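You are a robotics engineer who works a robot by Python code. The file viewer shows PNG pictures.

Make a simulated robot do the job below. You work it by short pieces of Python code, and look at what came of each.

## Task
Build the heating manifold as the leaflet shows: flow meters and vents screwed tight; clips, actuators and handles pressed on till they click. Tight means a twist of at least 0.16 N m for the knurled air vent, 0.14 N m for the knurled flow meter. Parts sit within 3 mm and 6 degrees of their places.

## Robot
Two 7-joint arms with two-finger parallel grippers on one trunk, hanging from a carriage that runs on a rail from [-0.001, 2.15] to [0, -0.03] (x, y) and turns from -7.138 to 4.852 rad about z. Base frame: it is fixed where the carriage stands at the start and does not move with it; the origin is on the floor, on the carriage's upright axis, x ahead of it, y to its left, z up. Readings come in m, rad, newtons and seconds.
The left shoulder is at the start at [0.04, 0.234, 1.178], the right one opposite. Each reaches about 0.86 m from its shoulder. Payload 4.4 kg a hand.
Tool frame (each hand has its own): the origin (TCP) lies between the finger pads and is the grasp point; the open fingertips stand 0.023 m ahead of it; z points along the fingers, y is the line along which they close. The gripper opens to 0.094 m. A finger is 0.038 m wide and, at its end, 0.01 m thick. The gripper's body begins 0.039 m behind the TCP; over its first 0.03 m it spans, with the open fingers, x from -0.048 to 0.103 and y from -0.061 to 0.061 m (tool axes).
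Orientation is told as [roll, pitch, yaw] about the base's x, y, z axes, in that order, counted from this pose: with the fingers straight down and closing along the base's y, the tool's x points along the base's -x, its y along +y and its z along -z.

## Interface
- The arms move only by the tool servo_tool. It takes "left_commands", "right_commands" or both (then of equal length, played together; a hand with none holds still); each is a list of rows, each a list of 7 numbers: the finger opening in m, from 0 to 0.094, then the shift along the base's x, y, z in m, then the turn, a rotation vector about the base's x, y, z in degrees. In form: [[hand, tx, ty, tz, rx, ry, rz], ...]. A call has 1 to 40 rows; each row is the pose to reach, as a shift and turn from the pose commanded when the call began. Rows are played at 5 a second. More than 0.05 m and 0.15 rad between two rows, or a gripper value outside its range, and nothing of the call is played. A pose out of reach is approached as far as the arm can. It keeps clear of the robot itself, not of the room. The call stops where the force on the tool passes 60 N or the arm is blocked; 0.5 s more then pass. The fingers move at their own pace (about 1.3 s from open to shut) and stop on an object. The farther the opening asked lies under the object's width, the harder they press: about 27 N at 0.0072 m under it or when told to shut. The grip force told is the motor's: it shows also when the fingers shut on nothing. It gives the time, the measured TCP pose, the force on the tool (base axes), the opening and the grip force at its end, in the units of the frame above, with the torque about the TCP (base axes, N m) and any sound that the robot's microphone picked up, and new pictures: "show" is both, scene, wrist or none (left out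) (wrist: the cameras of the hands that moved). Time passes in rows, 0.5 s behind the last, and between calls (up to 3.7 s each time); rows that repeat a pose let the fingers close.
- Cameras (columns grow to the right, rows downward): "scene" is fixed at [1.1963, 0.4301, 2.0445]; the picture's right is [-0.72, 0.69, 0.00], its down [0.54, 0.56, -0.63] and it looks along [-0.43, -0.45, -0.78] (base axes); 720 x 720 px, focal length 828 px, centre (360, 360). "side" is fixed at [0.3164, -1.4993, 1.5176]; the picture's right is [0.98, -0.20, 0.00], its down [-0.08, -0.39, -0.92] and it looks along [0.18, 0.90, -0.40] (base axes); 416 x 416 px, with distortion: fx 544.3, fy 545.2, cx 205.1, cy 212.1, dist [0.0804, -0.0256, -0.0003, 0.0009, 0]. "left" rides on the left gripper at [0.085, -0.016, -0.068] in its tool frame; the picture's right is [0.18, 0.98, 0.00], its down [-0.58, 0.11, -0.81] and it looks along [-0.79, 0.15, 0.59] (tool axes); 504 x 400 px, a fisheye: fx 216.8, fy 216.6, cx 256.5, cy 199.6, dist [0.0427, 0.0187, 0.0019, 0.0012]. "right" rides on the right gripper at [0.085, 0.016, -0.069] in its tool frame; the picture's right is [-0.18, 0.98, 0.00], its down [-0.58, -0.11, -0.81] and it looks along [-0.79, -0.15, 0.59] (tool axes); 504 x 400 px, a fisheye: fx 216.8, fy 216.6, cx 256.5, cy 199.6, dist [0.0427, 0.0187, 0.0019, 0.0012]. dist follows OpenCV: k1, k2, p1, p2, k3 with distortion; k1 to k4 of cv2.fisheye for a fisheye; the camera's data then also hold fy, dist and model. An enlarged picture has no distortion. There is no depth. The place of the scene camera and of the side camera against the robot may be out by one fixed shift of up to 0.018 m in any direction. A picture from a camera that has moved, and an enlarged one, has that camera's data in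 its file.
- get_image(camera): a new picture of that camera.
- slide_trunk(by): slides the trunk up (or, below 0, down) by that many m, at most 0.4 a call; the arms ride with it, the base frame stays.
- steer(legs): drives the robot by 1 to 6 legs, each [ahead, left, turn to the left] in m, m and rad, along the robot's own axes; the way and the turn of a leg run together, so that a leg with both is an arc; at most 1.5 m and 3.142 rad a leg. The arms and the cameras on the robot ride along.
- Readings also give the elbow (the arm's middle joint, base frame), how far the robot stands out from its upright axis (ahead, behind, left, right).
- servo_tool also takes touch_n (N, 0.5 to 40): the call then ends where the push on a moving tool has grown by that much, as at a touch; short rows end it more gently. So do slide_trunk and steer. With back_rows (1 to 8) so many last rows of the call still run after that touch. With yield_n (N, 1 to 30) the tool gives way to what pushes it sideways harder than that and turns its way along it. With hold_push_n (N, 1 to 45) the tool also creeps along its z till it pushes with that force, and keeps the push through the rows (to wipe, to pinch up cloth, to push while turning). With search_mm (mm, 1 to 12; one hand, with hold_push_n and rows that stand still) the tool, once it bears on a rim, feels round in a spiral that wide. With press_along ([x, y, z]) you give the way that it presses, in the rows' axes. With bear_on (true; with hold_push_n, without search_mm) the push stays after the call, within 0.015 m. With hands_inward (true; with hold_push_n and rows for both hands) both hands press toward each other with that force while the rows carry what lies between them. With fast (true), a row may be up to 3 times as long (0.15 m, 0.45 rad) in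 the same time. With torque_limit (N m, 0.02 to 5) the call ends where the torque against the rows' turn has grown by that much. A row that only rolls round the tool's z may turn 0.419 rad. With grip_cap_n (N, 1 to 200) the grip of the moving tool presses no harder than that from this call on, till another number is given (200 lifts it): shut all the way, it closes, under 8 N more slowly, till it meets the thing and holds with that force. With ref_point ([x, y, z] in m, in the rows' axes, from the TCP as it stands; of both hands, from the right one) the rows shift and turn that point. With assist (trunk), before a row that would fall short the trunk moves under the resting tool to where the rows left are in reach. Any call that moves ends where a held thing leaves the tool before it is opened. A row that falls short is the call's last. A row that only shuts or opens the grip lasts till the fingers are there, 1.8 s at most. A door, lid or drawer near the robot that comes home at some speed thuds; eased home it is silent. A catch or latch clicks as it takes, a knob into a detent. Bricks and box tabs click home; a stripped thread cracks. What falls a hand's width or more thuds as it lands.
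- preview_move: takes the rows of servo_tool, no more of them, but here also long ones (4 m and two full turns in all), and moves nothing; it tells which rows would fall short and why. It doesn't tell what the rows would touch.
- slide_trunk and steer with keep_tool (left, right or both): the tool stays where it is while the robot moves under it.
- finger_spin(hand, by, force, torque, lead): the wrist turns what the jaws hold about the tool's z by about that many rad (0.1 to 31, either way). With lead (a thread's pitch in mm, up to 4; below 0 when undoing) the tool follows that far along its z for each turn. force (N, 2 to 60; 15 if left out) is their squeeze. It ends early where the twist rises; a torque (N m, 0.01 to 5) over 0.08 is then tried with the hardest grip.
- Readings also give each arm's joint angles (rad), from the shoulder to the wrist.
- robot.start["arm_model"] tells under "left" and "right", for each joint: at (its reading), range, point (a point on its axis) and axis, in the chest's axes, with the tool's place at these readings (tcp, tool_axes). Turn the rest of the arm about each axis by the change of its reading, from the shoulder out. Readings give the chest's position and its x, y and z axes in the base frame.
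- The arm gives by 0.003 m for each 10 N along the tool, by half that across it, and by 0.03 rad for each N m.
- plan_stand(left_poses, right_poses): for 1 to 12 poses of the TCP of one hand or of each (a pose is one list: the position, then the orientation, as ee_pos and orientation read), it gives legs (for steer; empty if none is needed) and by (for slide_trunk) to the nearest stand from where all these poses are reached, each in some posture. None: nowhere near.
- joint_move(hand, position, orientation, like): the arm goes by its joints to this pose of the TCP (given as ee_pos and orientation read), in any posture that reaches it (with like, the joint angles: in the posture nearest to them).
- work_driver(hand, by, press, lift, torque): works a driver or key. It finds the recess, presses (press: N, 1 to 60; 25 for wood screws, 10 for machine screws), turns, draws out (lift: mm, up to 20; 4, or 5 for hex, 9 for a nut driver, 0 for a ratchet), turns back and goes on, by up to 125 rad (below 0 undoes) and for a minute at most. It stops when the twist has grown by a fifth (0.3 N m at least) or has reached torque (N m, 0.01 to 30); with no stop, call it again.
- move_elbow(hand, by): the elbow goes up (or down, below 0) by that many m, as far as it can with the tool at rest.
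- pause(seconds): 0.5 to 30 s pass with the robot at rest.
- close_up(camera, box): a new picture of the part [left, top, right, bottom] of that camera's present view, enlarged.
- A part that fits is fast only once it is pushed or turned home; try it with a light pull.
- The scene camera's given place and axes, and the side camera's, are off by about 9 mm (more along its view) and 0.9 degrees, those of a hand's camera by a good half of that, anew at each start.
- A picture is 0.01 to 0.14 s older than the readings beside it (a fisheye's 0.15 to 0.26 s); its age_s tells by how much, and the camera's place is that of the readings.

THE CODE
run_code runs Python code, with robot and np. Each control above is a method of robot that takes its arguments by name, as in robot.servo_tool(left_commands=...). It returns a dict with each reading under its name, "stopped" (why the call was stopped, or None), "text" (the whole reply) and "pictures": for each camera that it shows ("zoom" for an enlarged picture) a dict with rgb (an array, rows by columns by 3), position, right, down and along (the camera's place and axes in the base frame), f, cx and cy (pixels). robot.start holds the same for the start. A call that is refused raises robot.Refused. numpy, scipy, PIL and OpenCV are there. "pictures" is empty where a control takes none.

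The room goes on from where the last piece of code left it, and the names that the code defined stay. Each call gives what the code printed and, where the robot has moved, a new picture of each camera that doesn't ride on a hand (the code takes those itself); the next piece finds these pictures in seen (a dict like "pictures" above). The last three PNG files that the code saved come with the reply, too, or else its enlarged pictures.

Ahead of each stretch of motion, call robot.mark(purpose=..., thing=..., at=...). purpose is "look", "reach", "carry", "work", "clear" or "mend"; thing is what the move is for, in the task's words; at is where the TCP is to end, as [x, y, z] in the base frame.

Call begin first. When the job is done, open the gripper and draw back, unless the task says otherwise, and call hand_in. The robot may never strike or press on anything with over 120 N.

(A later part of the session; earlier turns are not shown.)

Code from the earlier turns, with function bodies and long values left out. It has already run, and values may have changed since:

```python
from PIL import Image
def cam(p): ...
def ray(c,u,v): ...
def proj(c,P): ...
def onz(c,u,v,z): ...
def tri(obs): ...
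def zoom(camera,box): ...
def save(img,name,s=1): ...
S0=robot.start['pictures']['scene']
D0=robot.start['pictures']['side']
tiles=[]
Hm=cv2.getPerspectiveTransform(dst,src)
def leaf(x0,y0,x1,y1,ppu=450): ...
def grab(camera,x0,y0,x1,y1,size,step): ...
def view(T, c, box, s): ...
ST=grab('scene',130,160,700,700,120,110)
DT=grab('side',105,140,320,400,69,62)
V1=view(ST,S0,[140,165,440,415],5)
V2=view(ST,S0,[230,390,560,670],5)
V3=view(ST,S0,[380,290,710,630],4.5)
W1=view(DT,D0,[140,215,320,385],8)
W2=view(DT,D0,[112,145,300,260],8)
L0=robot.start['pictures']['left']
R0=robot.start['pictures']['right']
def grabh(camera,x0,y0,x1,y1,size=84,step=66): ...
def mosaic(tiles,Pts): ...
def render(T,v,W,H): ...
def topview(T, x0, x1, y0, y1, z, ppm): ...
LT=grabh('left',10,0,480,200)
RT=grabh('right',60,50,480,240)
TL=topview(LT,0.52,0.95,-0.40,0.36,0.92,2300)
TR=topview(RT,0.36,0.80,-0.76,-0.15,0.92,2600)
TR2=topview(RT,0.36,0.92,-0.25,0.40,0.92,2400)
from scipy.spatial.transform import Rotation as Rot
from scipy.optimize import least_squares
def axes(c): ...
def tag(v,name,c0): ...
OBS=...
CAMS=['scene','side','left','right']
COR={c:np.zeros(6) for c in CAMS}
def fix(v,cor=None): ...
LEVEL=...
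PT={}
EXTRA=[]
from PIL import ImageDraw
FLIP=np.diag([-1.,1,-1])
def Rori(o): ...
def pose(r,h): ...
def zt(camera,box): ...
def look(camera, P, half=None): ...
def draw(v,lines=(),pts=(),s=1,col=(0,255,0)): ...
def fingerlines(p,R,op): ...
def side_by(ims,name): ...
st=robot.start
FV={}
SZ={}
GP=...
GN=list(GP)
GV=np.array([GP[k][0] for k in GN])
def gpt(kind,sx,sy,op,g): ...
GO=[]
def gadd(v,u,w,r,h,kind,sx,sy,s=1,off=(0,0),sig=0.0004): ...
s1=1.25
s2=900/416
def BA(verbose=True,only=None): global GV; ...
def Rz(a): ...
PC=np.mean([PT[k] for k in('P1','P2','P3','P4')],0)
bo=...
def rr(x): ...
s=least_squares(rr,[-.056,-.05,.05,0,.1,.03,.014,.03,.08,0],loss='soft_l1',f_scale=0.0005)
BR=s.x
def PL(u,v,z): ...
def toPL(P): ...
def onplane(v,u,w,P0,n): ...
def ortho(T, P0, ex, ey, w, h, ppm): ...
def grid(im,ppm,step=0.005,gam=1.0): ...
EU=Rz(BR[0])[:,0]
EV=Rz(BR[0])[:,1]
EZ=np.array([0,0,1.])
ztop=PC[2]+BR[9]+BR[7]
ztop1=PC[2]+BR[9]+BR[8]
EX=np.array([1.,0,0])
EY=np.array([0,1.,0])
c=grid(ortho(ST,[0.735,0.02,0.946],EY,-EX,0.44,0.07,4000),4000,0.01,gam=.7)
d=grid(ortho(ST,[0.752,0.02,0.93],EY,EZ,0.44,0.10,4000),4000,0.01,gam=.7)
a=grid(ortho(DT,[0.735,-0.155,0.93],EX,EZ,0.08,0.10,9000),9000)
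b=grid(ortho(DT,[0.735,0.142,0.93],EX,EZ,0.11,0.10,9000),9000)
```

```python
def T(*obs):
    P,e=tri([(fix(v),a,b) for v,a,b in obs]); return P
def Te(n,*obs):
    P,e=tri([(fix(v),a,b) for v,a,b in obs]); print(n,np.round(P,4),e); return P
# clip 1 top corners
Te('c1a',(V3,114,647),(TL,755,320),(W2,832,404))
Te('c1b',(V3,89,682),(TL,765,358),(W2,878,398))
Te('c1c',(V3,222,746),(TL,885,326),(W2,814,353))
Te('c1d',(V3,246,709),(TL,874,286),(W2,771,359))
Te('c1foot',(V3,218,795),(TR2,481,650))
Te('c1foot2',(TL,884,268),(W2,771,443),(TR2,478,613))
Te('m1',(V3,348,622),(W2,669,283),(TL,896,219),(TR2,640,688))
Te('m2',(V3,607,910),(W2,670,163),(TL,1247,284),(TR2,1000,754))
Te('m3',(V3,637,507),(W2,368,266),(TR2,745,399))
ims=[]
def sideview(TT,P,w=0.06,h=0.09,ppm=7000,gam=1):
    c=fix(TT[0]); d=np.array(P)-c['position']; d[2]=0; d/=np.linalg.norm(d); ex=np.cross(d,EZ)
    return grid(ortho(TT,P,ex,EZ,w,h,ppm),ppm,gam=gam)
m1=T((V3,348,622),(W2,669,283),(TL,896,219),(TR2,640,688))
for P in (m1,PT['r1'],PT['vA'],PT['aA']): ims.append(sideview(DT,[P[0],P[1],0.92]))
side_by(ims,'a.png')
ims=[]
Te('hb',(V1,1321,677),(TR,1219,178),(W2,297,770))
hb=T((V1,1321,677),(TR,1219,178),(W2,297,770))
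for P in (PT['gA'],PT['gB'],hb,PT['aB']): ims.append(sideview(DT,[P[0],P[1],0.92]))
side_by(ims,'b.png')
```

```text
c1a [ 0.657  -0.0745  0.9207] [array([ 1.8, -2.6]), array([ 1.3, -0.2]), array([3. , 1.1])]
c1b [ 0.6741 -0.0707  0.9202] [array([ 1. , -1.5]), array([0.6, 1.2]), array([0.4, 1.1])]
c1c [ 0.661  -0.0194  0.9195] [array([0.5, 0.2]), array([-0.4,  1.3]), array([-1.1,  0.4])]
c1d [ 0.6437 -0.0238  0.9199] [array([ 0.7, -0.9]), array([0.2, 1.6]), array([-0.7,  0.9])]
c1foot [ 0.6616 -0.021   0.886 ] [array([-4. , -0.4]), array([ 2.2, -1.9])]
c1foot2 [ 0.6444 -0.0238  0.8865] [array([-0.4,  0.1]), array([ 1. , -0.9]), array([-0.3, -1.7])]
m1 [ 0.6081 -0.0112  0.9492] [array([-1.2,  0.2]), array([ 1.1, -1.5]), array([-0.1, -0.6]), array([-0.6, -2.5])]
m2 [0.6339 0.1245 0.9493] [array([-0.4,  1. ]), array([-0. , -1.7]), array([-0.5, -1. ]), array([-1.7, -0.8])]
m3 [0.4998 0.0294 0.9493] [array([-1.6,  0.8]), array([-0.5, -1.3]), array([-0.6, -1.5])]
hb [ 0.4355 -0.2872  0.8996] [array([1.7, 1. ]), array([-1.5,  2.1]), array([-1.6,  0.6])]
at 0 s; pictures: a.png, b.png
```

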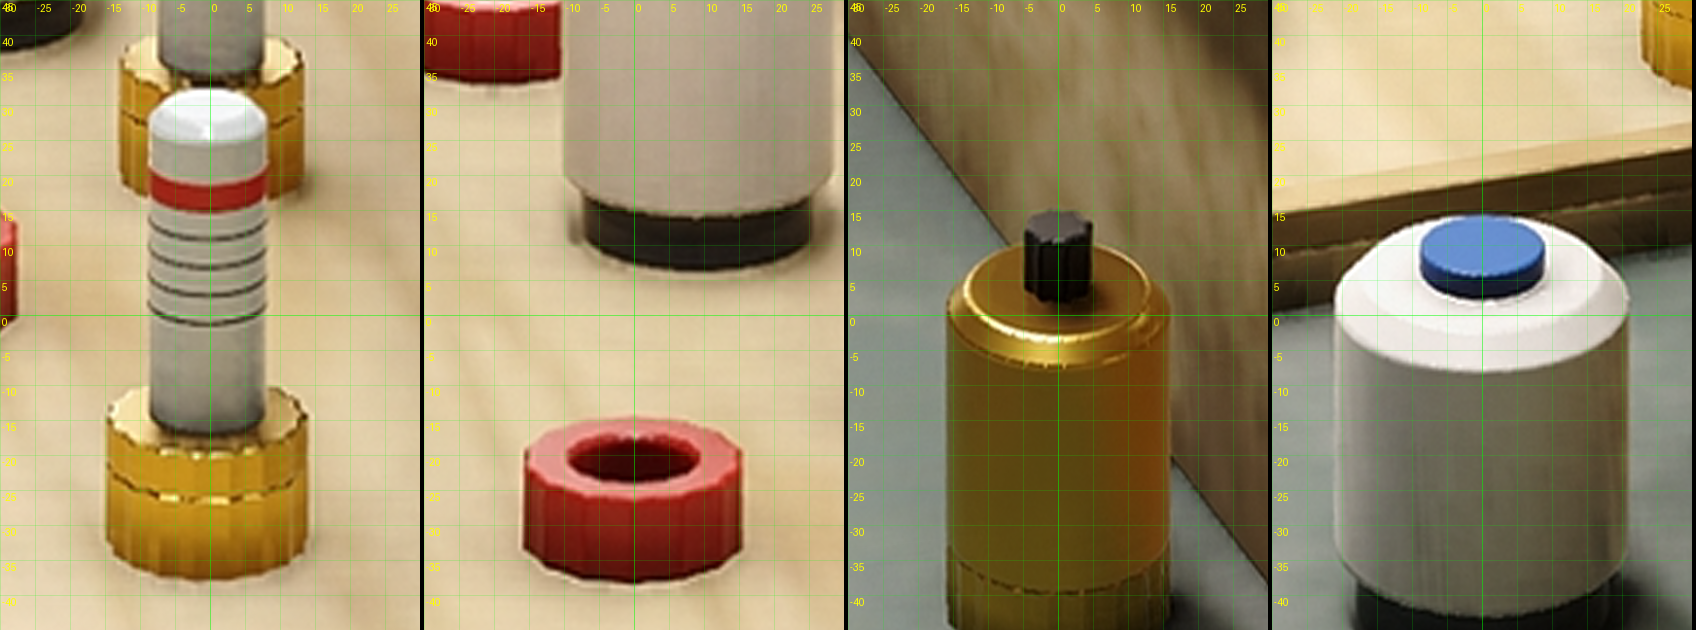

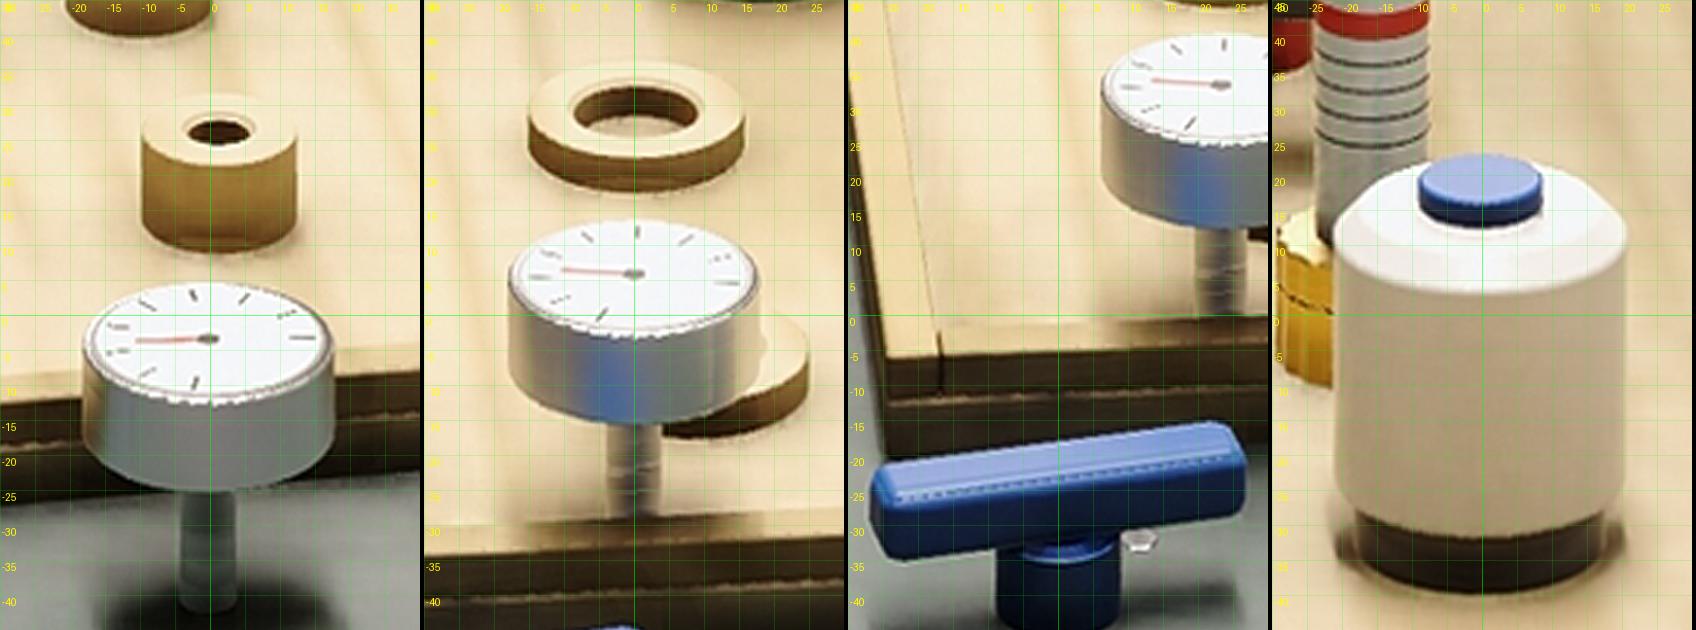

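```python
tag(S0,'scene',S0); tag(D0,'side',D0)
def oz(v,u,w,z): return onz(fix(v),u,w,z)
print('tank',oz(S0,500,240,0),oz(S0,415,195,0),oz(S0,567,205,0),'bin',oz(S0,372,158,0))
Te('boxcorner',(V1,572,978),(W2,1345,388))
Te('boxbase',(V1,590,1238),(TL,326,546),(W2,1356,762))
print('box',oz(TR,1184,967,0.878),oz(TR,400,966,0.878))
Te('leafbot',(V1,492,962),(W2,1413,385))
Te('leaftop',(S0,0,177),(D0,353.5,86))
print('table',oz(V1,520,36,0.878),oz(V3,1484,950,0.878),oz(TR,800,48,0.878))
print('tray',oz(V3,220,85,0.894),oz(V3,1438,941,0.894),oz(V2,25,355,0.894))
Te('traycorner',(V3,1438,941),(W2,97,172))
Te('traycorner0',(V3,220,85),(TR,1319,122),(W2,218,737))
a=grid(ortho(ST,[0.659,-0.047,0.92],EY,-EX,0.08,0.08,7000),7000,gam=.6)
b=grid(ortho(ST,[0.42,0.015,0.92],EY,-EX,0.08,0.08,7000),7000,gam=.6)
c=grid(ortho(ST,[0.47,0.09,0.92],EY,-EX,0.08,0.08,7000),7000,gam=.6)
d=grid(ortho(ST,[0.68,0.28,0.92],EY,-EX,0.08,0.08,7000),7000,gam=.6)
a2=grid(ortho(LT,[0.659,-0.047,0.92],EY,-EX,0.08,0.08,7000),7000,gam=.6)
b2=grid(ortho(RT,[0.42,0.015,0.92],EY,-EX,0.08,0.08,7000),7000,gam=.6)
c2=grid(ortho(RT,[0.47,0.09,0.92],EY,-EX,0.08,0.08,7000),7000,gam=.6)
d2=grid(ortho(LT,[0.68,0.28,0.92],EY,-EX,0.08,0.08,7000),7000,gam=.6)
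save(np.concatenate([np.concatenate([a,b],1),np.concatenate([a2,b2],1)],0),'a.png')
save(np.concatenate([np.concatenate([c,d],1),np.concatenate([c2,d2],1)],0),'b.png')
```

```text
tank [-0.62019407 -0.80414771  0.        ] [-0.58851806 -1.18431647  0.        ] [-0.93264288 -0.74699553  0.        ] bin [-0.63222011 -1.45399863  0.        ]
boxcorner [ 0.7688 -0.3017  1.0077] [array([-0.8,  0.6]), array([-0.7, -0.3])]
boxbase [ 0.7815 -0.3022  0.8761] [array([-1. ,  0.5]), array([ 2. , -4.1]), array([ 3.2, -3.1])]
box [ 0.78209233 -0.30089956  0.878     ] [ 0.78037536 -0.63623229  0.878     ]
leafbot [ 0.7849 -0.3199  1.0144] [array([0.7, 0. ]), array([ 0.9, -0.1])]
leaftop [ 0.8888 -0.5269  1.322 ] [array([50.6, -2.5]), array([34.3, -6.6])]
table [ 0.39001095 -0.81349831  0.878     ] [0.3962325  0.32884787 0.878     ] [ 0.38874523 -0.46555667  0.878     ]
tray [ 0.41552527 -0.2442737   0.894     ] [0.41531647 0.3172144  0.894     ] [ 0.8751664  -0.24472224  0.894     ]
traycorner [0.4155 0.3173 0.8947] [array([ 0.6, -0.5]), array([0.2, 0.2])]
traycorner0 [ 0.4148 -0.2449  0.8929] [array([-0.1,  0.4]), array([-0.3, -0.1]), array([-0.5, -0.1])]
at 0 s; pictures: a.png, b.png
```

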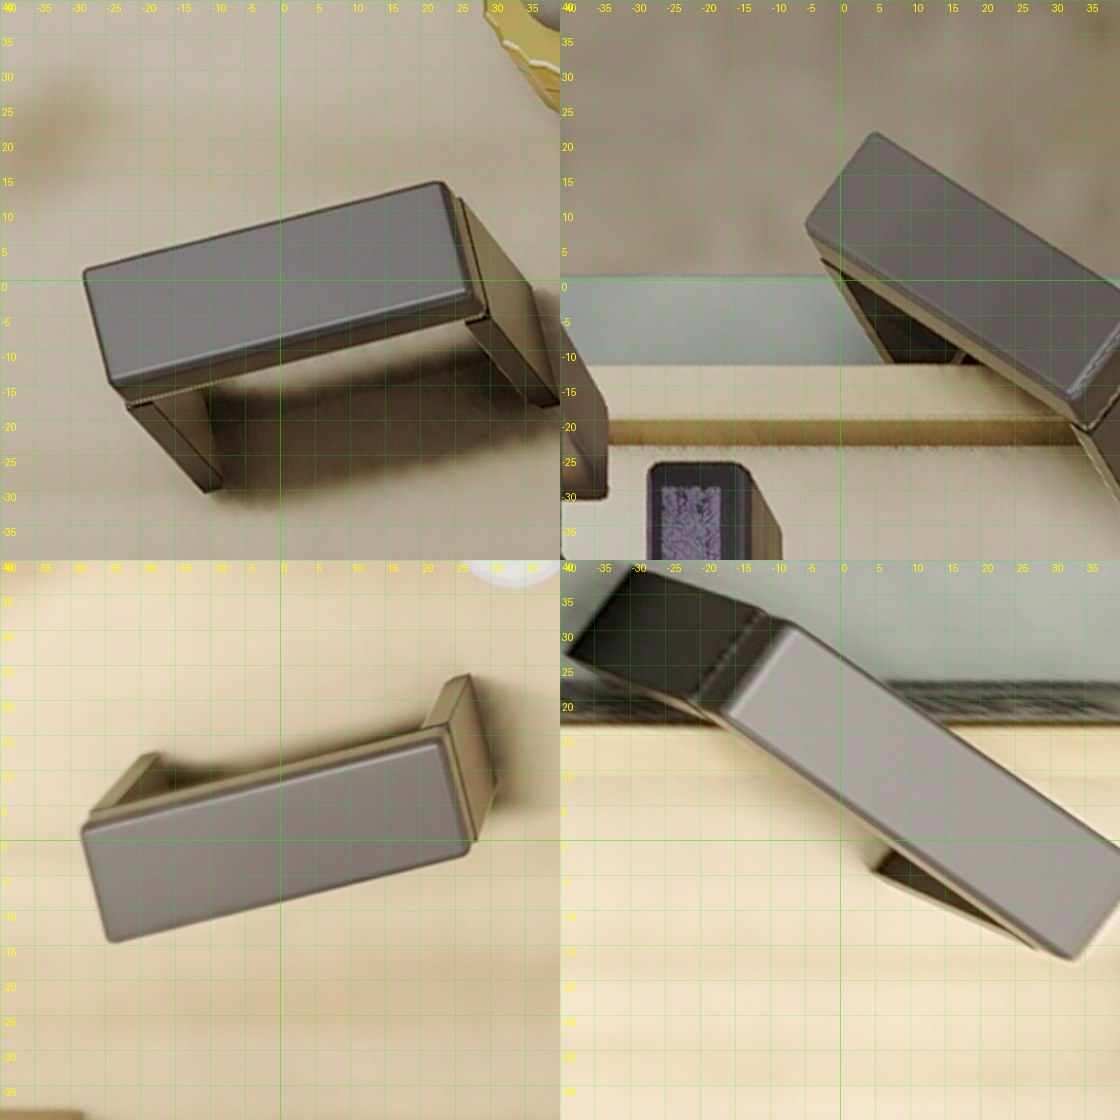

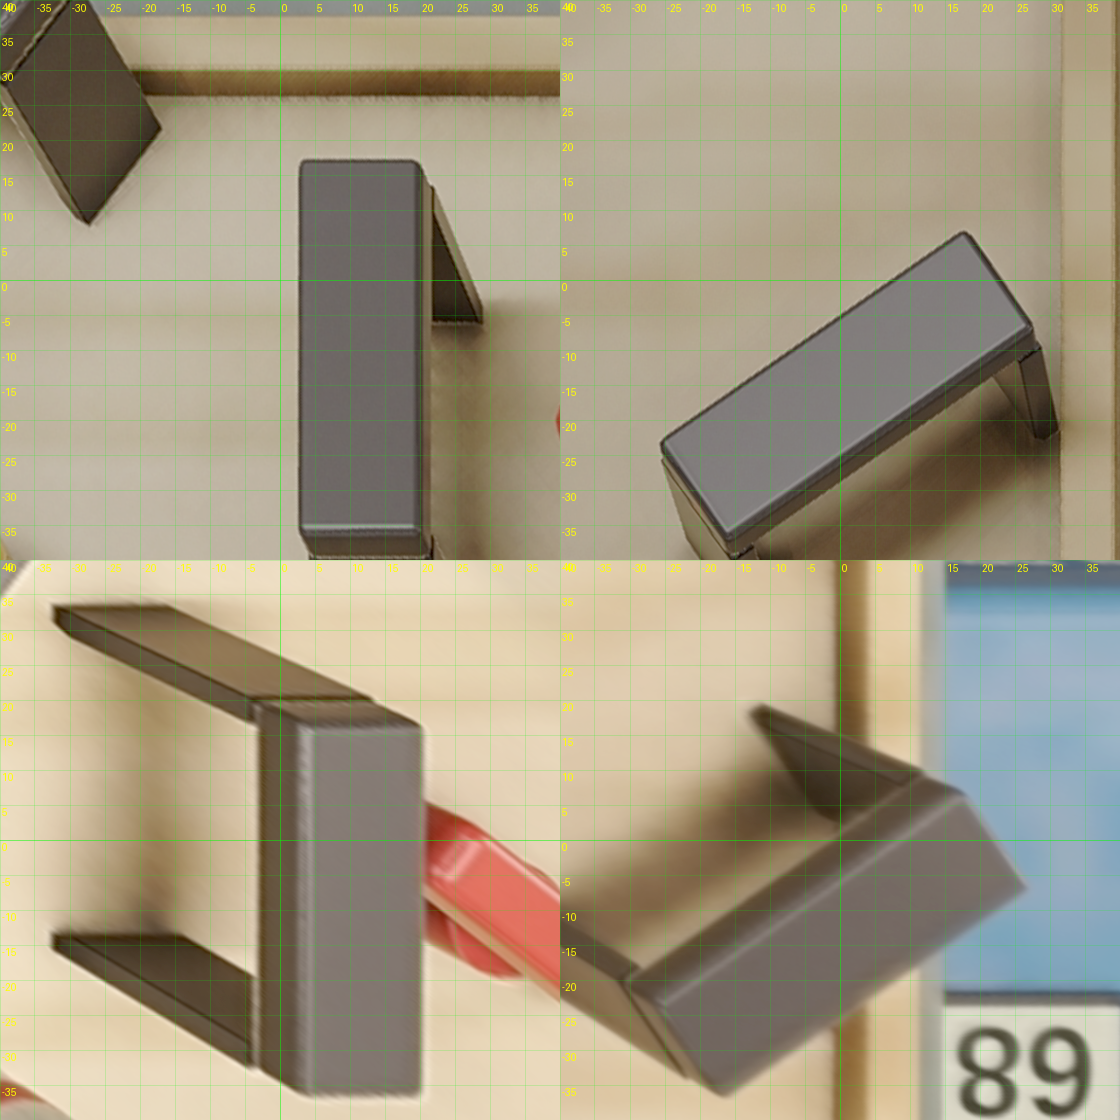

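```python
def o2(TT,P0,a,b):  # observation from an ortho top view (y, -x in mm)
    P=np.array(P0)+np.array([-b,a,0])/1000; t=fix(TT[0]); u,v=proj(t,P); return (t,u,v)
c2=[tri([o2(ST,[0.42,0.015,0.92],*a),o2(RT,[0.42,0.015,0.92],*b)])[0] for a,b in (((5,21.3),(-7,31.2)),((-5.3,8),(-17,18.3)),((33,-16.5),(33.3,-17.3)))]
print(np.round(c2,4),np.linalg.norm(c2[0]-c2[1]),np.linalg.norm(c2[2]-c2[1]))
AM=robot.start['arm_model']
def fk(q,h='right',full=False):
    m=AM[h]; R=np.eye(3);t=np.zeros(3); pts=[];axs=[]
    for i in range(7):
        a=R@np.array(m['axis'][i]); a/=np.linalg.norm(a); p=R@np.array(m['point'][i])+t; pts.append(p);axs.append(a)
        Q=Rot.from_rotvec(a*(q[i]-m['at'][i])).as_matrix(); R=Q@R; t=Q@(t-p)+p
    p=R@np.array(m['tcp'])+t; Rt=R@np.array(m['tool_axes']).T
    return (p,Rt,np.array(pts),np.array(axs)) if full else (p,Rt)
LIM=np.array(AM['right']['range'])
def ik(p,R,q0,chest,hd,h='right',it=60,mid=0.05):
    C=Rz(hd); p=C.T@(np.array(p)-chest); R=C.T@R; q=np.array(q0,float)
    for k in range(it):
        a,Ra,pts,axs=fk(q,h,True)
        e=np.concatenate([p-a,0.2*Rot.from_matrix(R@Ra.T).as_rotvec()])
        J=np.concatenate([np.cross(axs,a-pts).T,0.2*axs.T])
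        Ji=J.T@np.linalg.inv(J@J.T+1e-5*np.eye(6)); x=(q-LIM.mean(1))/(np.ptp(LIM,axis=1)/2)
        dq=Ji@e+(np.eye(7)-Ji@J)@(-mid*x**5*3)
        n=np.abs(dq).max(); q=np.clip(q+dq*min(1,0.3/max(n,1e-9)),LIM[:,0],LIM[:,1])
    a,Ra,pts,axs=fk(q,h,True)
    return q,np.linalg.norm(p-a)+0.2*np.linalg.norm(Rot.from_matrix(R@Ra.T).as_rotvec()),C@pts[3]+chest
def Ry(yaw_deg): return Rz(np.radians(yaw_deg))@FLIP
p,R,pts,axs=fk(AM['right']['at'],full=True); print(np.round(pts,3))
print(np.linalg.norm(pts[3]-pts[1]),np.linalg.norm(pts[5]-pts[3]))
tg={'flowbar':[0.8305,0.028,0.94],'retbar':[0.735,0.028,0.94],'ventF':PL(.06,-.155,1.04),'ventFup':PL(.06,-.155,1.10),'vB':[0.825,-0.205,0.93],'vA':[0.75,-0.484,0.93],'c4':[0.695,0.281,0.93],'r3':[0.441,0.288,0.92],'hb':[0.4355,-0.287,0.91],'c2':[0.42,0.03,0.93],'ventR':PL(-.06,-.155,.99),'hR':PL(-.06,.175,.99)}
for hd in (0.3,0.5,0.7,0.9):
  for cz in (1.178,1.30):
    chest=np.array([0,-0.03,cz]); out=[]
    for n,P in tg.items():
        sh=chest+Rz(hd)@pts[1]; out.append('%s %.3f'%(n,np.linalg.norm(np.array(P)+[0,0,.162]-sh)))
    print(hd,cz,' '.join(out))
r=robot.plan_stand(right_poses=[list(map(float,P))+[0,0,0] for P in tg.values()]); print(r if not isinstance(r,dict) else r.get('text',r))
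r=robot.preview_move(right_commands=[[0.06,0.2,0.1,-0.1,0,0,45]]); print(r)
```

```text
[[0.3921 0.0167 0.9107]
 [0.4054 0.0063 0.9107]
 [0.437  0.048  0.9203]] 0.016863765143008694 0.05313419257053212
[[ 0.04  -0.161  0.   ]
 [ 0.04  -0.234  0.   ]
 [ 0.05  -0.327  0.063]
 [ 0.102 -0.536  0.215]
 [ 0.196 -0.48   0.214]
 [ 0.351 -0.328  0.173]
 [ 0.351 -0.328  0.118]]
0.37574547236127814 0.32698999984709015
0.3 1.178 flowbar 0.776 retbar 0.687 ventF 0.673 ventFup 0.678 vB 0.724 vA 0.692 c4 0.791 r3 0.634 hb 0.348 c2 0.423 ventR 0.587 hR 0.409
0.3 1.3 flowbar 0.797 retbar 0.711 ventF 0.680 ventFup 0.674 vB 0.748 vA 0.717 c4 0.814 r3 0.663 hb 0.402 c2 0.464 ventR 0.604 hR 0.434
0.5 1.178 flowbar 0.729 retbar 0.641 ventF 0.663 ventFup 0.668 vB 0.683 vA 0.665 c4 0.745 r3 0.592 hb 0.315 c2 0.377 ventR 0.583 hR 0.380
0.5 1.3 flowbar 0.752 retbar 0.666 ventF 0.670 ventFup 0.664 vB 0.709 vA 0.691 c4 0.768 r3 0.623 hb 0.374 c2 0.422 ventR 0.601 hR 0.407
0.7 1.178 flowbar 0.687 retbar 0.597 ventF 0.666 ventFup 0.671 vB 0.649 vA 0.649 c4 0.698 r3 0.547 hb 0.294 c2 0.331 ventR 0.593 hR 0.365
0.7 1.3 flowbar 0.711 retbar 0.625 ventF 0.673 ventFup 0.667 vB 0.677 vA 0.676 c4 0.723 r3 0.581 hb 0.357 c2 0.382 ventR 0.611 hR 0.393
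0.9 1.178 flowbar 0.650 retbar 0.559 ventF 0.681 ventFup 0.686 vB 0.625 vA 0.645 c4 0.652 r3 0.500 hb 0.288 c2 0.287 ventR 0.615 hR 0.365
0.9 1.3 flowbar 0.675 retbar 0.588 ventF 0.688 ventFup 0.682 vB 0.653 vA 0.672 c4 0.679 r3 0.537 hb 0.352 c2 0.344 ventR 0.632 hR 0.393
legs: None
by: None
{'stopped': None, 'text': 'right hand would fall short: row 1 (row 1: joint 1, 7 at its end (1 is at the shoulder); short by 0.007 m and 0.017 rad; another posture of the arm reaches the last pose; with assist the robot looks for a place from which the rows are in reach)', 'right hand would fall short': 'row 1 (row 1: joint 1, 7 at its end (1 is at the shoulder); short by 0.007 m and 0.017 rad; another posture of the arm reaches the last pose; with assist the robot looks for a place from which the rows are in reach)', 'pictures': {}}
at 0 s; pictures: scene, side
```

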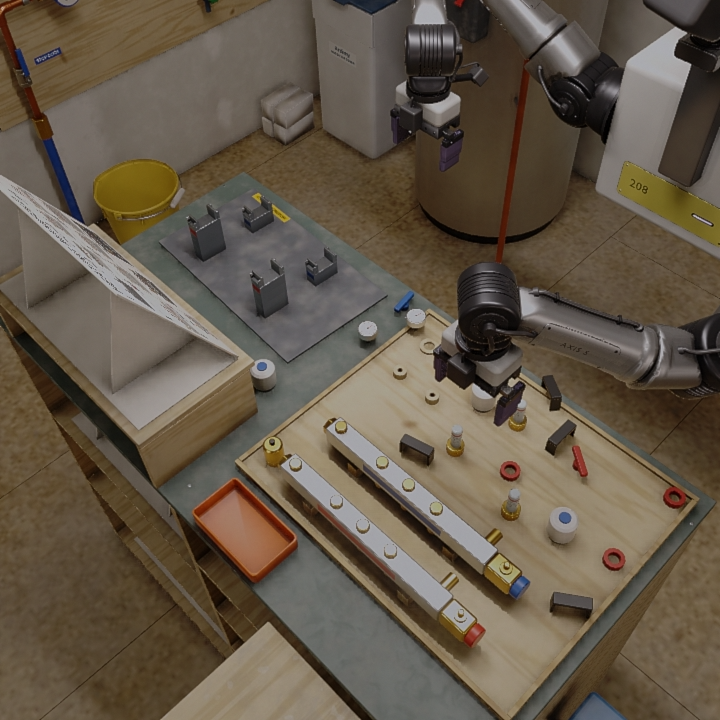

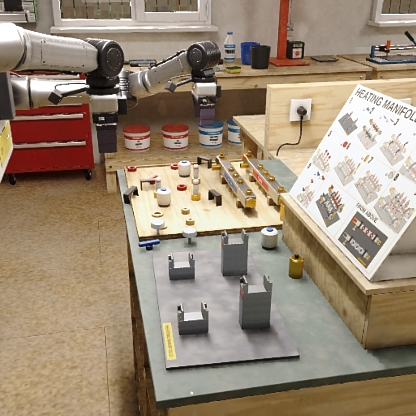

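```python
p_,R_,pts0,axs0=fk(np.zeros(7),full=True); print(np.round(pts0,3),np.round(axs0,2),np.round(p_,3),np.round(R_,2))
SH=np.array([0.04,-0.2344,0]); L1=0.3757;L2=0.327
def sols(P,R,chest,hd,psi):
    C=Rz(hd); p=C.T@(np.array(P)-chest); R=C.T@R
    w=p-0.162*R[:,2]; d=w-SH; D=np.linalg.norm(d); n=d/D
    if D>=L1+L2-1e-4: return []
    a=(L1**2-L2**2+D*D)/(2*D); r=np.sqrt(max(L1**2-a*a,0))
    up=EZ-n*n[2]; up/=np.linalg.norm(up); rt=np.cross(n,up)
    e=SH+a*n+r*(np.cos(psi)*up+np.sin(psi)*rt); u=(e-SH)/L1; f=(w-e)/L2
    out=[]
    for br in (0,1):
        q=np.zeros(7); q[1]=np.arccos(np.clip(np.hypot(u[0],u[2]),-1,1))*np.sign(-u[1]); q[0]=np.arctan2(u[0],-u[2])
        if br: q[1]=np.pi-q[1]; q[0]+=np.pi
        q[0]=(q[0]+2.2)%(2*np.pi)-2.2
        q[3]=np.arccos(np.clip(u@f,-1,1))
        def A(i,t): return Rot.from_rotvec(np.round(axs0[i])*t).as_matrix()
        M=A(0,q[0])@A(1,q[1]); fl=M.T@f; f0=A(3,q[3])@np.array([0,0,-1.]); ax=np.round(axs0[2])
        pa=f0-ax*(ax@f0); pb=fl-ax*(ax@fl); q[2]=np.arctan2(ax@np.cross(pa,pb),pa@pb)
        M=M@A(2,q[2])@A(3,q[3]); N=M.T@R@np.round(R_).T
        z=N@np.array([0,0,-1.])
        for sg in (1,-1):
            qq=q.copy(); qq[5]=sg*np.arccos(np.clip(-z[2],-1,1))
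            f0=A(5,qq[5])@np.array([0,0,-1.]); ax=np.round(axs0[4]); pa=f0-ax*(ax@f0); pb=z-ax*(ax@z); qq[4]=np.arctan2(ax@np.cross(pa,pb),pa@pb)
            K=(A(4,qq[4])@A(5,qq[5])).T@N; qq[6]=Rot.from_matrix(K).as_rotvec()@np.round(axs0[6])
            out.append((br,sg,qq,C@e+chest))
    return out
for s_ in sols(st['right_ee_pos'],FLIP,np.array([0,0,1.178]),0,0.9): print(s_[:2],np.round(s_[2],2),np.round(s_[3],2),np.round(fk(s_[2])[0],3))
def margin(q,n=6): return np.minimum(q-LIM[:,0],LIM[:,1]-q)[:n]
for hd,cz in ((0.8,1.178),(0.8,1.25),(0.5,1.2)):
    print('hd',hd,cz,' psi -180..170 step 10; a: br0 sg+, b: br0 sg-, # both')
    for n,P in tg.items():
        row=['','']
        for psi in np.radians(np.arange(-180,180,10)):
            S=sols(P,FLIP,np.array([0,-.03,cz]),hd,psi)
            for br in (0,1):
                ok=[s_[1] for s_ in S if s_[0]==br and margin(s_[2]).min()>0.05]
                row[br]+='#' if len(ok)==2 else '+' if ok==[1] else '-' if ok else '.'
        print('%8s'%n,row[0][:18]+'|'+row[0][18:],'  ',row[1][:18]+'|'+row[1][18:])
```

```text
[[ 0.04  -0.161  0.   ]
 [ 0.04  -0.234  0.   ]
 [ 0.04  -0.234 -0.112]
 [ 0.071 -0.235 -0.374]
 [ 0.04  -0.234 -0.479]
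 [ 0.04  -0.234 -0.7  ]
 [ 0.04  -0.234 -0.755]] [[ 0. -1.  0.]
 [-1.  0. -0.]
 [ 0. -0. -1.]
 [-0. -1.  0.]
 [ 0. -0. -1.]
 [-0. -1.  0.]
 [ 0. -0. -1.]] [ 0.04  -0.234 -0.862] [[-1.  0.  0.]
 [ 0.  1. -0.]
 [-0. -0. -1.]]
(0, 1) [ 2.98  0.75 -2.86  2.05 -0.81  1.27 -2.59] [ 0.08 -0.49  1.45] [ 0.396 -0.338  0.033]
(0, -1) [ 2.98  0.75 -2.86  2.05  2.33 -1.27  0.55] [ 0.08 -0.49  1.45] [ 0.396 -0.338  0.033]
(1, 1) [-0.16  2.39  0.29  2.05 -0.81  1.27 -2.59] [ 0.08 -0.49  1.45] [ 0.396 -0.338  0.033]
(1, -1) [-0.16  2.39  0.29  2.05  2.33 -1.27  0.55] [ 0.08 -0.49  1.45] [ 0.396 -0.338  0.033]
hd 0.8 1.178  psi -180..170 step 10; a: br0 sg+, b: br0 sg-, # both
 flowbar --#############...|.....############-    ..................|..................
  retbar ....###########...|......#########...    ..................|..................
   ventF --############....|..............###-    --#.......#######+|++###############-
 ventFup ...##########.....|..................    ...#....#########+|++##############..
      vB --##############..|......###########-    ..................|..................
      vA --###############+|++##.....########-    ................#+|++###########.....
      c4 --#############...|....#############-    ..................|..................
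      r3 ..................|....##########....    ..................|..................
      hb ......############|-.........###.....    ...............###|-###########......
      c2 ..................|......#######.....    ..................|....##............
   ventR .....#########....|.............#....    ...........######+|++############....
      hR .......###########|..................    ................##|+###########......
hd 0.8 1.25  psi -180..170 step 10; a: br0 sg+, b: br0 sg-, # both
 flowbar --#############...|....#############-    ..................|..................
  retbar --#############...|.....############-    ..................|..................
   ventF --############....|............#####-    --..........#####+|++###############-
 ventFup --############....|..............###-    --#.......#######+|++###############-
      vB --#############...|.....############-    ..................|..................
      vA --#############...|.....############-    ..................|..##..............
      c4 --#############...|....#############-    ..................|..................
      r3 ..................|....############..    ..................|..................
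      hb .....#############|-#........####....    ................##|-##########.......
      c2 ..................|......########....    ..................|..................
   ventR ..############....|............#####.    ............#####+|++###############.
      hR ......############|+..........##.....    ..............####|+############.....
hd 0.5 1.2  psi -180..170 step 10; a: br0 sg+, b: br0 sg-, # both
 flowbar ..................|..................    ..................|..................
  retbar --#############...|....#############-    ..................|..................
   ventF --###############+|++##......#######-    ..............###+|++##########......
 ventFup ....#############+|++##........###...    .............####+|++###########.....
      vB --#############...|....#############-    ..................|..................
      vA --#############...|.....############-    ..................|..................
      c4 ..................|..................    ..................|..................
      r3 ..................|....#############.    ..................|..................
      hb ......##########..|........#####.....    ..................|.#######..........
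      c2 ..................|.....########.....    ..................|..................
   ventR .....############+|...........###....    .............####+|++############....
      hR .......###########|+##.......##......    ..................|.###########......
at 0 s; pictures: none, as the robot has not moved
```

```python
def leafray(x,y):
    q=Hm@np.array([x,y,1.]); u=q[0]/q[2]/899; v=q[1]/q[2]/1399; c=D0
    P=c['position']+(280+u*136-c['cx'])/c['f']*c['right']+(75+v*212-c['cy'])/c['f']*c['down']+c['along']
    t=tag(tiles[0],'side',D0); a,b=proj(t,P); w=fix(t); return w['position'],ray(w,a,b)
LB=T((V1,492,962),(W2,1413,385))
def fl(x):
    O=x[:3]; R=Rot.from_rotvec(x[3:6]).as_matrix(); out=[]
    for a,b in ((0,0),(0,3),(4,3),(4,2)):
        P=O+R@np.array([a*x[6],-b*x[7],0]); p,d=leafray(a,b); e=P-p; out+=list(e-d*(e@d))
    out.append((LB-O)@R[:,2]+0.002); out.append(R[2,0])
    return out
R00=np.stack([-EY,np.array([.5,0,.866]),np.cross(-EY,[.5,0,.866])],1)
s=least_squares(fl,np.r_[0.9,-0.33,1.25,Rot.from_matrix(R00).as_rotvec(),0.1,0.08]); LF=s.x; LR=Rot.from_rotvec(LF[3:6]).as_matrix(); print(LF,LR,np.abs(s.fun).max())
LS=[tag(t,'scene',S0) for t in grab('scene',0,160,250,380,120,100)]
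def leafview(TT,x0,y0,x1,y1,ppu=350):
    xs,ys=np.meshgrid(np.linspace(x0,x1,int((x1-x0)*ppu)),np.linspace(y0,y1,int((y1-y0)*ppu*LF[7]/LF[6])))
    Pts=LF[:3]+xs[...,None]*LF[6]*LR[:,0]-ys[...,None]*LF[7]*LR[:,1]
    return mosaic([fix(t) for t in TT],Pts)
save(leafview(LS,-0.2,-0.7,4.2,3.2),'a.png')
save(leaf(1.0,2.0,4.0,3.0,600),'b.png')
```

```text
[ 0.91653809 -0.33326979  1.24831276  0.81829945 -0.81779255 -1.41091716  0.10000565  0.08799765] [[ 0.0005736   0.4970313  -0.86773242]
 [-0.99999984  0.00026194 -0.00051099]
 [-0.00002669  0.86773257  0.49703137]] 0.0003924678227141265
at 0 s; pictures: a.png, b.png
```

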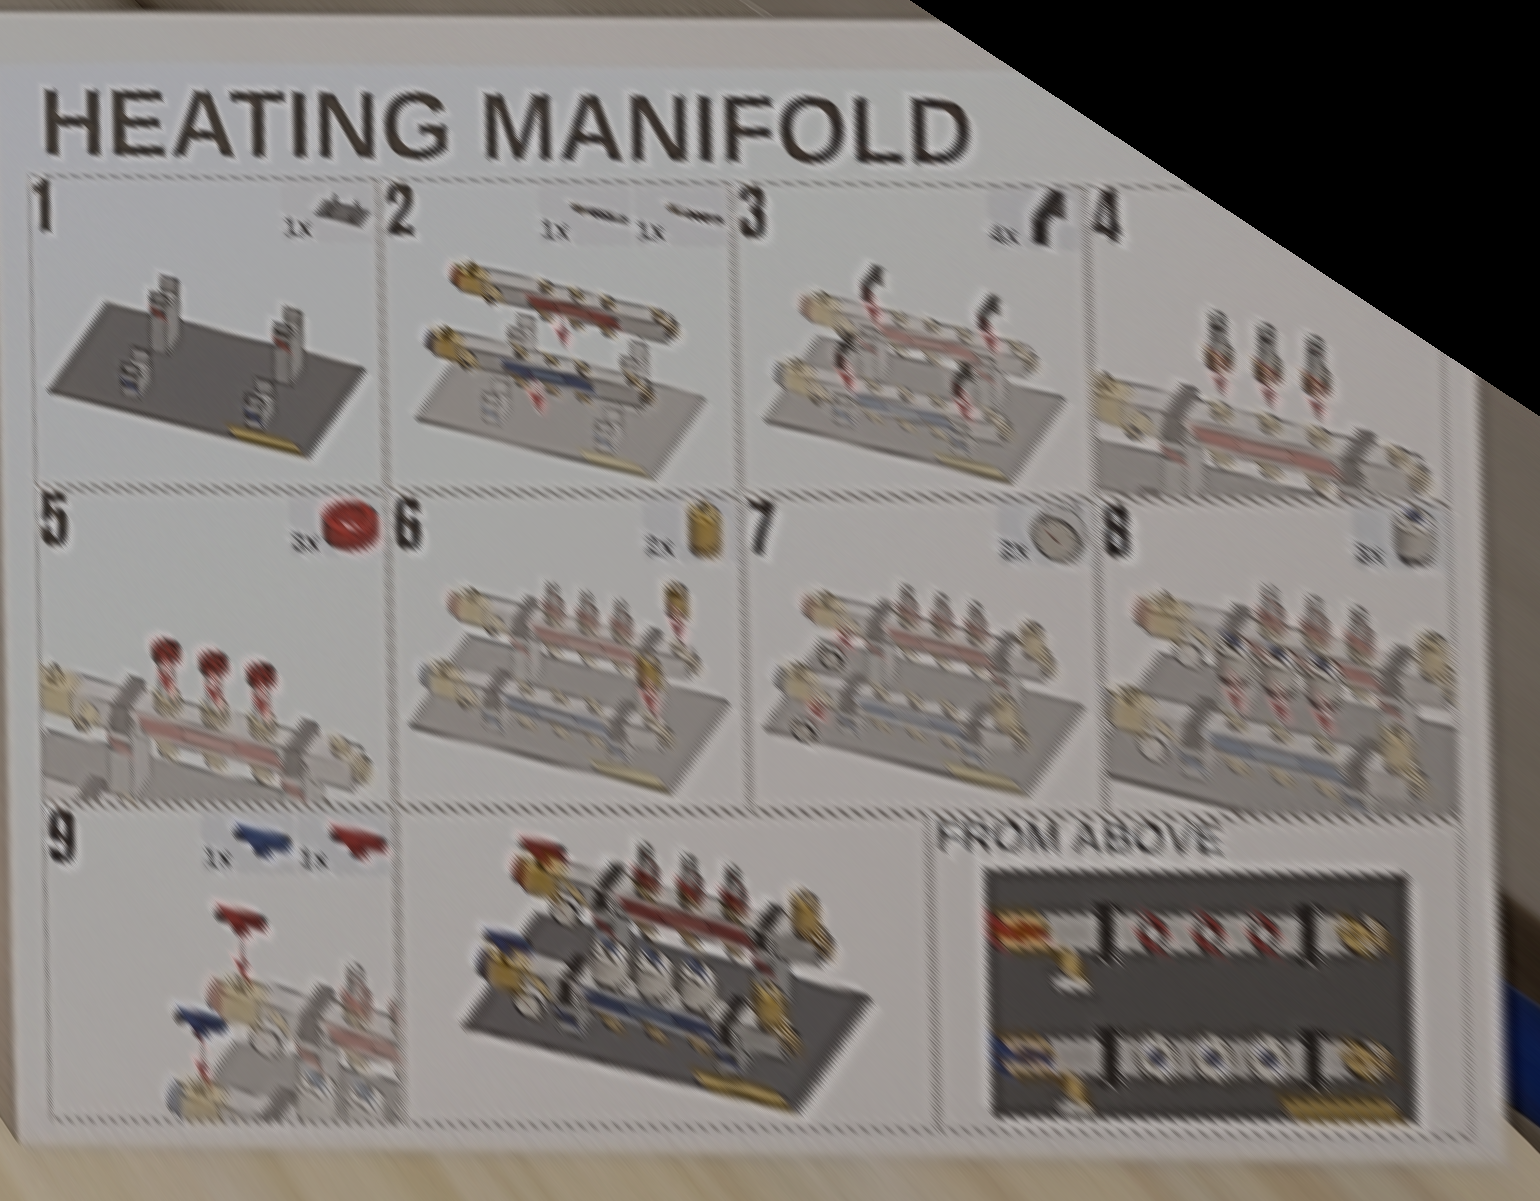

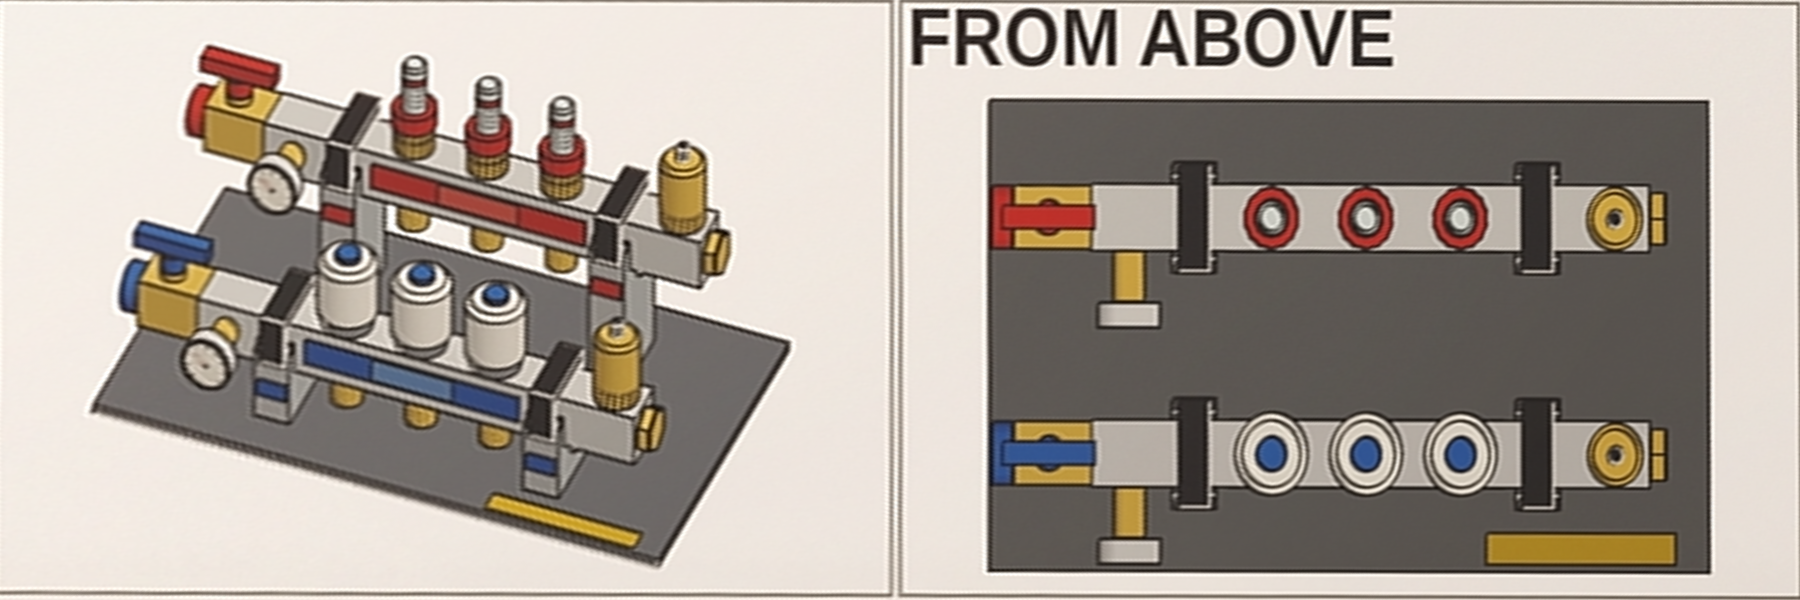

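```python
LAST=dict(robot.start); OP=[0.094]
def upd(r,quiet=False):
    LAST.update({k:v for k,v in r.items() if k not in('pictures',)})
    if not quiet:
        o=np.degrees(r['right_orientation'])
        print('t%.1f'%r['time'],'p',r['right_ee_pos'],'o',np.round(o,1),'F',r['right_force'],'M',r['right_wrist_torque'],'op',r['right_opening'],'g',r['right_grip_force'],'q',np.round(r['right_joint angles'],2),'el',np.round(r['right_elbow'],2),'ch',r['chest position'][2],'| stop:',r['stopped'])
        known=set(robot.start)|{'arm_model'}
        ex={k:v for k,v in r.items() if k not in known}
        if ex: print('   ',ex)
    return r
def cur(): return pose(LAST,'right')
def torows(poses,ref=None):
    p0,R0=ref or cur()
    return [[float(np.clip(op,0,0.094))]+[float(x) for x in (np.array(p)-p0)]+[float(x) for x in np.degrees(Rot.from_matrix(R@R0.T).as_rotvec())] for p,R,op in poses]
def slerp(Ra,Rb,t): return Rot.from_rotvec(Rot.from_matrix(Rb@Ra.T).as_rotvec()*t).as_matrix()@Ra
def path(wps,v=0.2,w=0.68,acc=0.35,blend=0.04,vend=0.0):
    # wps: (pos,R,opening[,blend]); starts at the present pose
    p0,R0=cur(); W=[(p0,R0,OP[0],0)]+[(np.array(a[0],float),a[1],a[2],a[3] if len(a)>3 else blend) for a in wps]
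    k=v/w
    Ls=[max(np.linalg.norm(W[i+1][0]-W[i][0]),k*np.linalg.norm(Rot.from_matrix(W[i+1][1]@W[i][1].T).as_rotvec()),1e-5) for i in range(len(W)-1)]
    def seg(i,t): return (W[i][0]+(W[i+1][0]-W[i][0])*t,slerp(W[i][1],W[i+1][1],t),W[i][2]+(W[i+1][2]-W[i][2])*t)
    def mix(a,b,t): return (a[0]+(b[0]-a[0])*t,slerp(a[1],b[1],t),a[2]+(b[2]-a[2])*t)
    B=[0]+[min(W[i][3],Ls[i-1]*(.5 if i>1 else .7),Ls[i]*(.5 if i<len(Ls)-1 else .7)) for i in range(1,len(W)-1)]+[0]
    D=[]
    for i in range(len(Ls)):
        t0=B[i]/Ls[i];t1=1-B[i+1]/Ls[i]
        D+=[seg(i,t) for t in np.linspace(t0,t1,max(2,int(Ls[i]/0.004)))]
        if i<len(Ls)-1 and B[i+1]>0:
            a=seg(i,t1);c=seg(i+1,B[i+1]/Ls[i+1]);b=W[i+1][:3]
            D+=[mix(mix(a,b,t),mix(b,c,t),t) for t in np.linspace(0,1,16)[1:-1]]
    ds=np.array([max(np.linalg.norm(D[i+1][0]-D[i][0]),k*np.linalg.norm(Rot.from_matrix(D[i+1][1]@D[i][1].T).as_rotvec()),1e-9) for i in range(len(D)-1)])
    S=np.r_[0,np.cumsum(ds)]; L=S[-1]
    ss=np.linspace(0,L,2000); vv=np.minimum(v,np.minimum(np.sqrt(2*acc*ss+1e-5),np.sqrt(2*acc*0.7*(L-ss)+vend**2+1e-5)))
    tt=np.r_[0,np.cumsum(np.diff(ss)/((vv[1:]+vv[:-1])/2))]; n=max(1,int(np.ceil(tt[-1]/0.2)))
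    out=[]
    for t in np.linspace(0,tt[-1],n+1)[1:]:
        s_=np.interp(t,tt,ss); i=min(np.searchsorted(S,s_,'right')-1,len(ds)-1); out.append(mix(D[i],D[i+1],min(1,(s_-S[i])/ds[i])))
    return out
def preview(poses):
    r=robot.preview_move(right_commands=torows(poses)); return r['text']
def play(poses,check=True,quiet=False,**kw):
    rows=torows(poses)
    if check:
        t=robot.preview_move(right_commands=rows)['text']
        if 'short' in t and 'no row' not in t and 'none' not in t.lower(): raise RuntimeError(t)
    r=robot.servo_tool(right_commands=rows,**kw); OP[0]=poses[-1][2]
    return upd(r,quiet)
def mark(purpose,thing,at): robot.mark(purpose=purpose,thing=thing,at=[round(float(x),4) for x in at])
print(preview(path([(cur()[0]+[0.02,0,0],FLIP,0.094)])))
mark('reach','flow bar',[0.8305,0.028,0.94])
r=upd(robot.steer(legs=[[-0.012,-0.0284,0.8]])); print(r['text'])
```

```text
every row is in reach
t2.7 p [0.4797, -0.0079, 1.189] o [-0.1 -0.1 45.3] F [-0.7, -0.5, 0.2] M [0.01, -0.02, 0.01] op 0.0938 g 0.0 q [-0.16  2.17  0.43  2.23 -0.96  1.39 -2.36] el [ 0.45 -0.33  1.39] ch 1.178 | stop: None
time: 2.7
left_ee_pos: [0.4251, 0.4538, 1.1372]
left_orientation: [0.001, 0.001, 0.794]
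left_force: [-0.7, 0.2, 0.4]
left_wrist_torque: [0.01, 0.02, 0.02]
left_opening: 0.0939
left_grip_force: 0.0
left_joint angles: [1.51, 0.072, -0.99, 1.002, 1.182, -2.011, 0.824]
left_elbow: [0.1234, 0.4352, 1.1748]
right_ee_pos: [0.4797, -0.0079, 1.189]
right_orientation: [-0.001, -0.002, 0.791]
right_force: [-0.7, -0.5, 0.2]
right_wrist_torque: [0.01, -0.02, 0.01]
right_opening: 0.0938
right_grip_force: 0.0
right_joint angles: [-0.155, 2.171, 0.429, 2.227, -0.962, 1.386, -2.361]
right_elbow: [0.4541, -0.3298, 1.3941]
trunk travel left (down, up): [-0.475, 0.295]
robot x, y, heading: [0.0037, -0.0278, 0.791]
stands out: [0.696, 0.094, 0.319, 0.62]
chest position: [-0.0002, -0.028, 1.178]
chest axes: [[0.7017, 0.7125, 0.0003], [-0.7125, 0.7017, 0.0], [-0.0002, -0.0002, 1.0]]
at 3 s; pictures: scene, side
```

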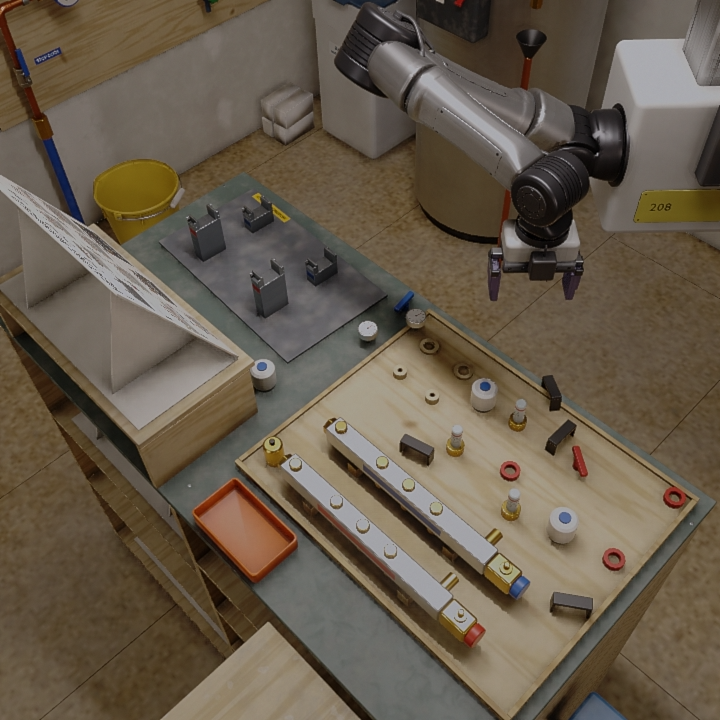

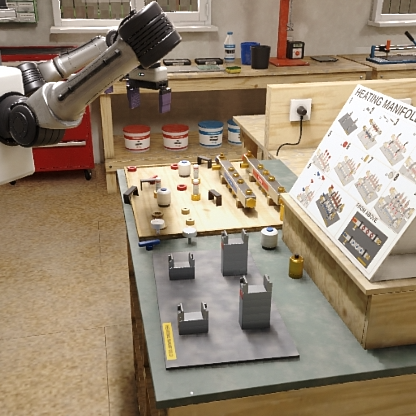

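```python
def snap(camera):
    c=robot.get_image(camera=camera)['pictures'][camera]; return tag(c,camera,c)
def tiles_at(c,Ps,pad=6):
    # enlarged tiles that cover the points Ps
    camera=c['cam']; H,W=c['rgb'].shape[:2]; size=int(np.ceil(W/6)); q=np.atleast_2d(proj(fix(c),np.atleast_2d(Ps)))
    lo=np.clip(q.min(0)-pad,0,[W,H]); hi=np.clip(q.max(0)+pad,0,[W,H]); st_=size*0.72 if camera in('left','right') else size*0.92
    out=[]; n=np.maximum(1,np.ceil((hi-lo)/st_)).astype(int)
    for j in range(n[1]):
        for i in range(n[0]):
            cx_,cy_=lo+(hi-lo)*(np.array([i,j])+.5)/n
            x=int(np.clip(cx_-size/2,0,W-size)); y=int(np.clip(cy_-size/2,0,H-size)); out.append(zt(camera,[x,y,x+size,y+size]))
    return out
def patch(c,P,ex,ey,w,h,ppm):
    P=np.array(P,float); Ps=[P+a*w/2*np.array(ex)+b*h/2*np.array(ey) for a in(-1,0,1) for b in(-1,0,1)]
    TT=tiles_at(c,Ps); return ortho(TT,P,ex,ey,w,h,ppm),TT
def circ(im,ppm,rs,label=None,gam=1.):
    im=Image.fromarray((255*(im/255.)**gam).astype(np.uint8)); d=ImageDraw.Draw(im,'RGBA'); W,H=im.size
    for r_ in rs: d.ellipse([W/2-r_*ppm,H/2-r_*ppm,W/2+r_*ppm,H/2+r_*ppm],outline=(0,255,0,170))
    d.line([(W/2-8,H/2),(W/2+8,H/2)],fill=(255,0,255,255)); d.line([(W/2,H/2-8),(W/2,H/2+8)],fill=(255,0,255,255))
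    if label: d.text((3,3),label,fill=(255,255,0,255))
    return np.array(im)
def montage(ims,name,n=6):
    H=max(i.shape[0] for i in ims);W=max(i.shape[1] for i in ims)
    ims=[np.pad(i,((0,H-i.shape[0]),(0,W-i.shape[1]),(0,0))) for i in ims]
    n=min(n,len(ims))
    while len(ims)%n: ims.append(np.zeros_like(ims[0]))
    save(np.concatenate([np.concatenate(ims[i:i+n],1) for i in range(0,len(ims),n)],0),name)
for n,o in (('m1',[(V3,348,622),(W2,669,283),(TL,896,219),(TR2,640,688)]),('m2',[(V3,607,910),(W2,670,163),(TL,1247,284),(TR2,1000,754)]),('m3',[(V3,637,507),(W2,368,266),(TR2,745,399)])):
    OBS[n]=o; PT[n]=T(*o)
RAD=dict(g=[.018],a=[.009],h=[.0115,.004],r=[.0155,.0093],b=[.0088],f=[.0088],m=[.006],v=[.005])
c=snap('right'); CK={}
ims=[]
for n in ['gA','gB','aA','aB','aC','h1','h2','r1','r2','r3','b0','b1','b2','b3','f1','f3','m1','m3']:
    im,TT=patch(c,PT[n],EY,-EX,0.03 if n[0] not in 'gr' else .03,0.03,10000); CK[n]=(TT[0],PT[n].copy()); ims.append(circ(im,10000,RAD[n[0]],n))
montage(ims,'a.png'); save(c['rgb'],'b.png')
GB=np.array([0.8305,0.028,0.9135+0.003+0.023])
ps=path([(GB+[0,0,0.07],Ry(-90),0.06)]); print(len(ps),preview(ps))
```

```text
21 every row is in reach
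at 3 s; pictures: scene, side, a.png, b.png
```

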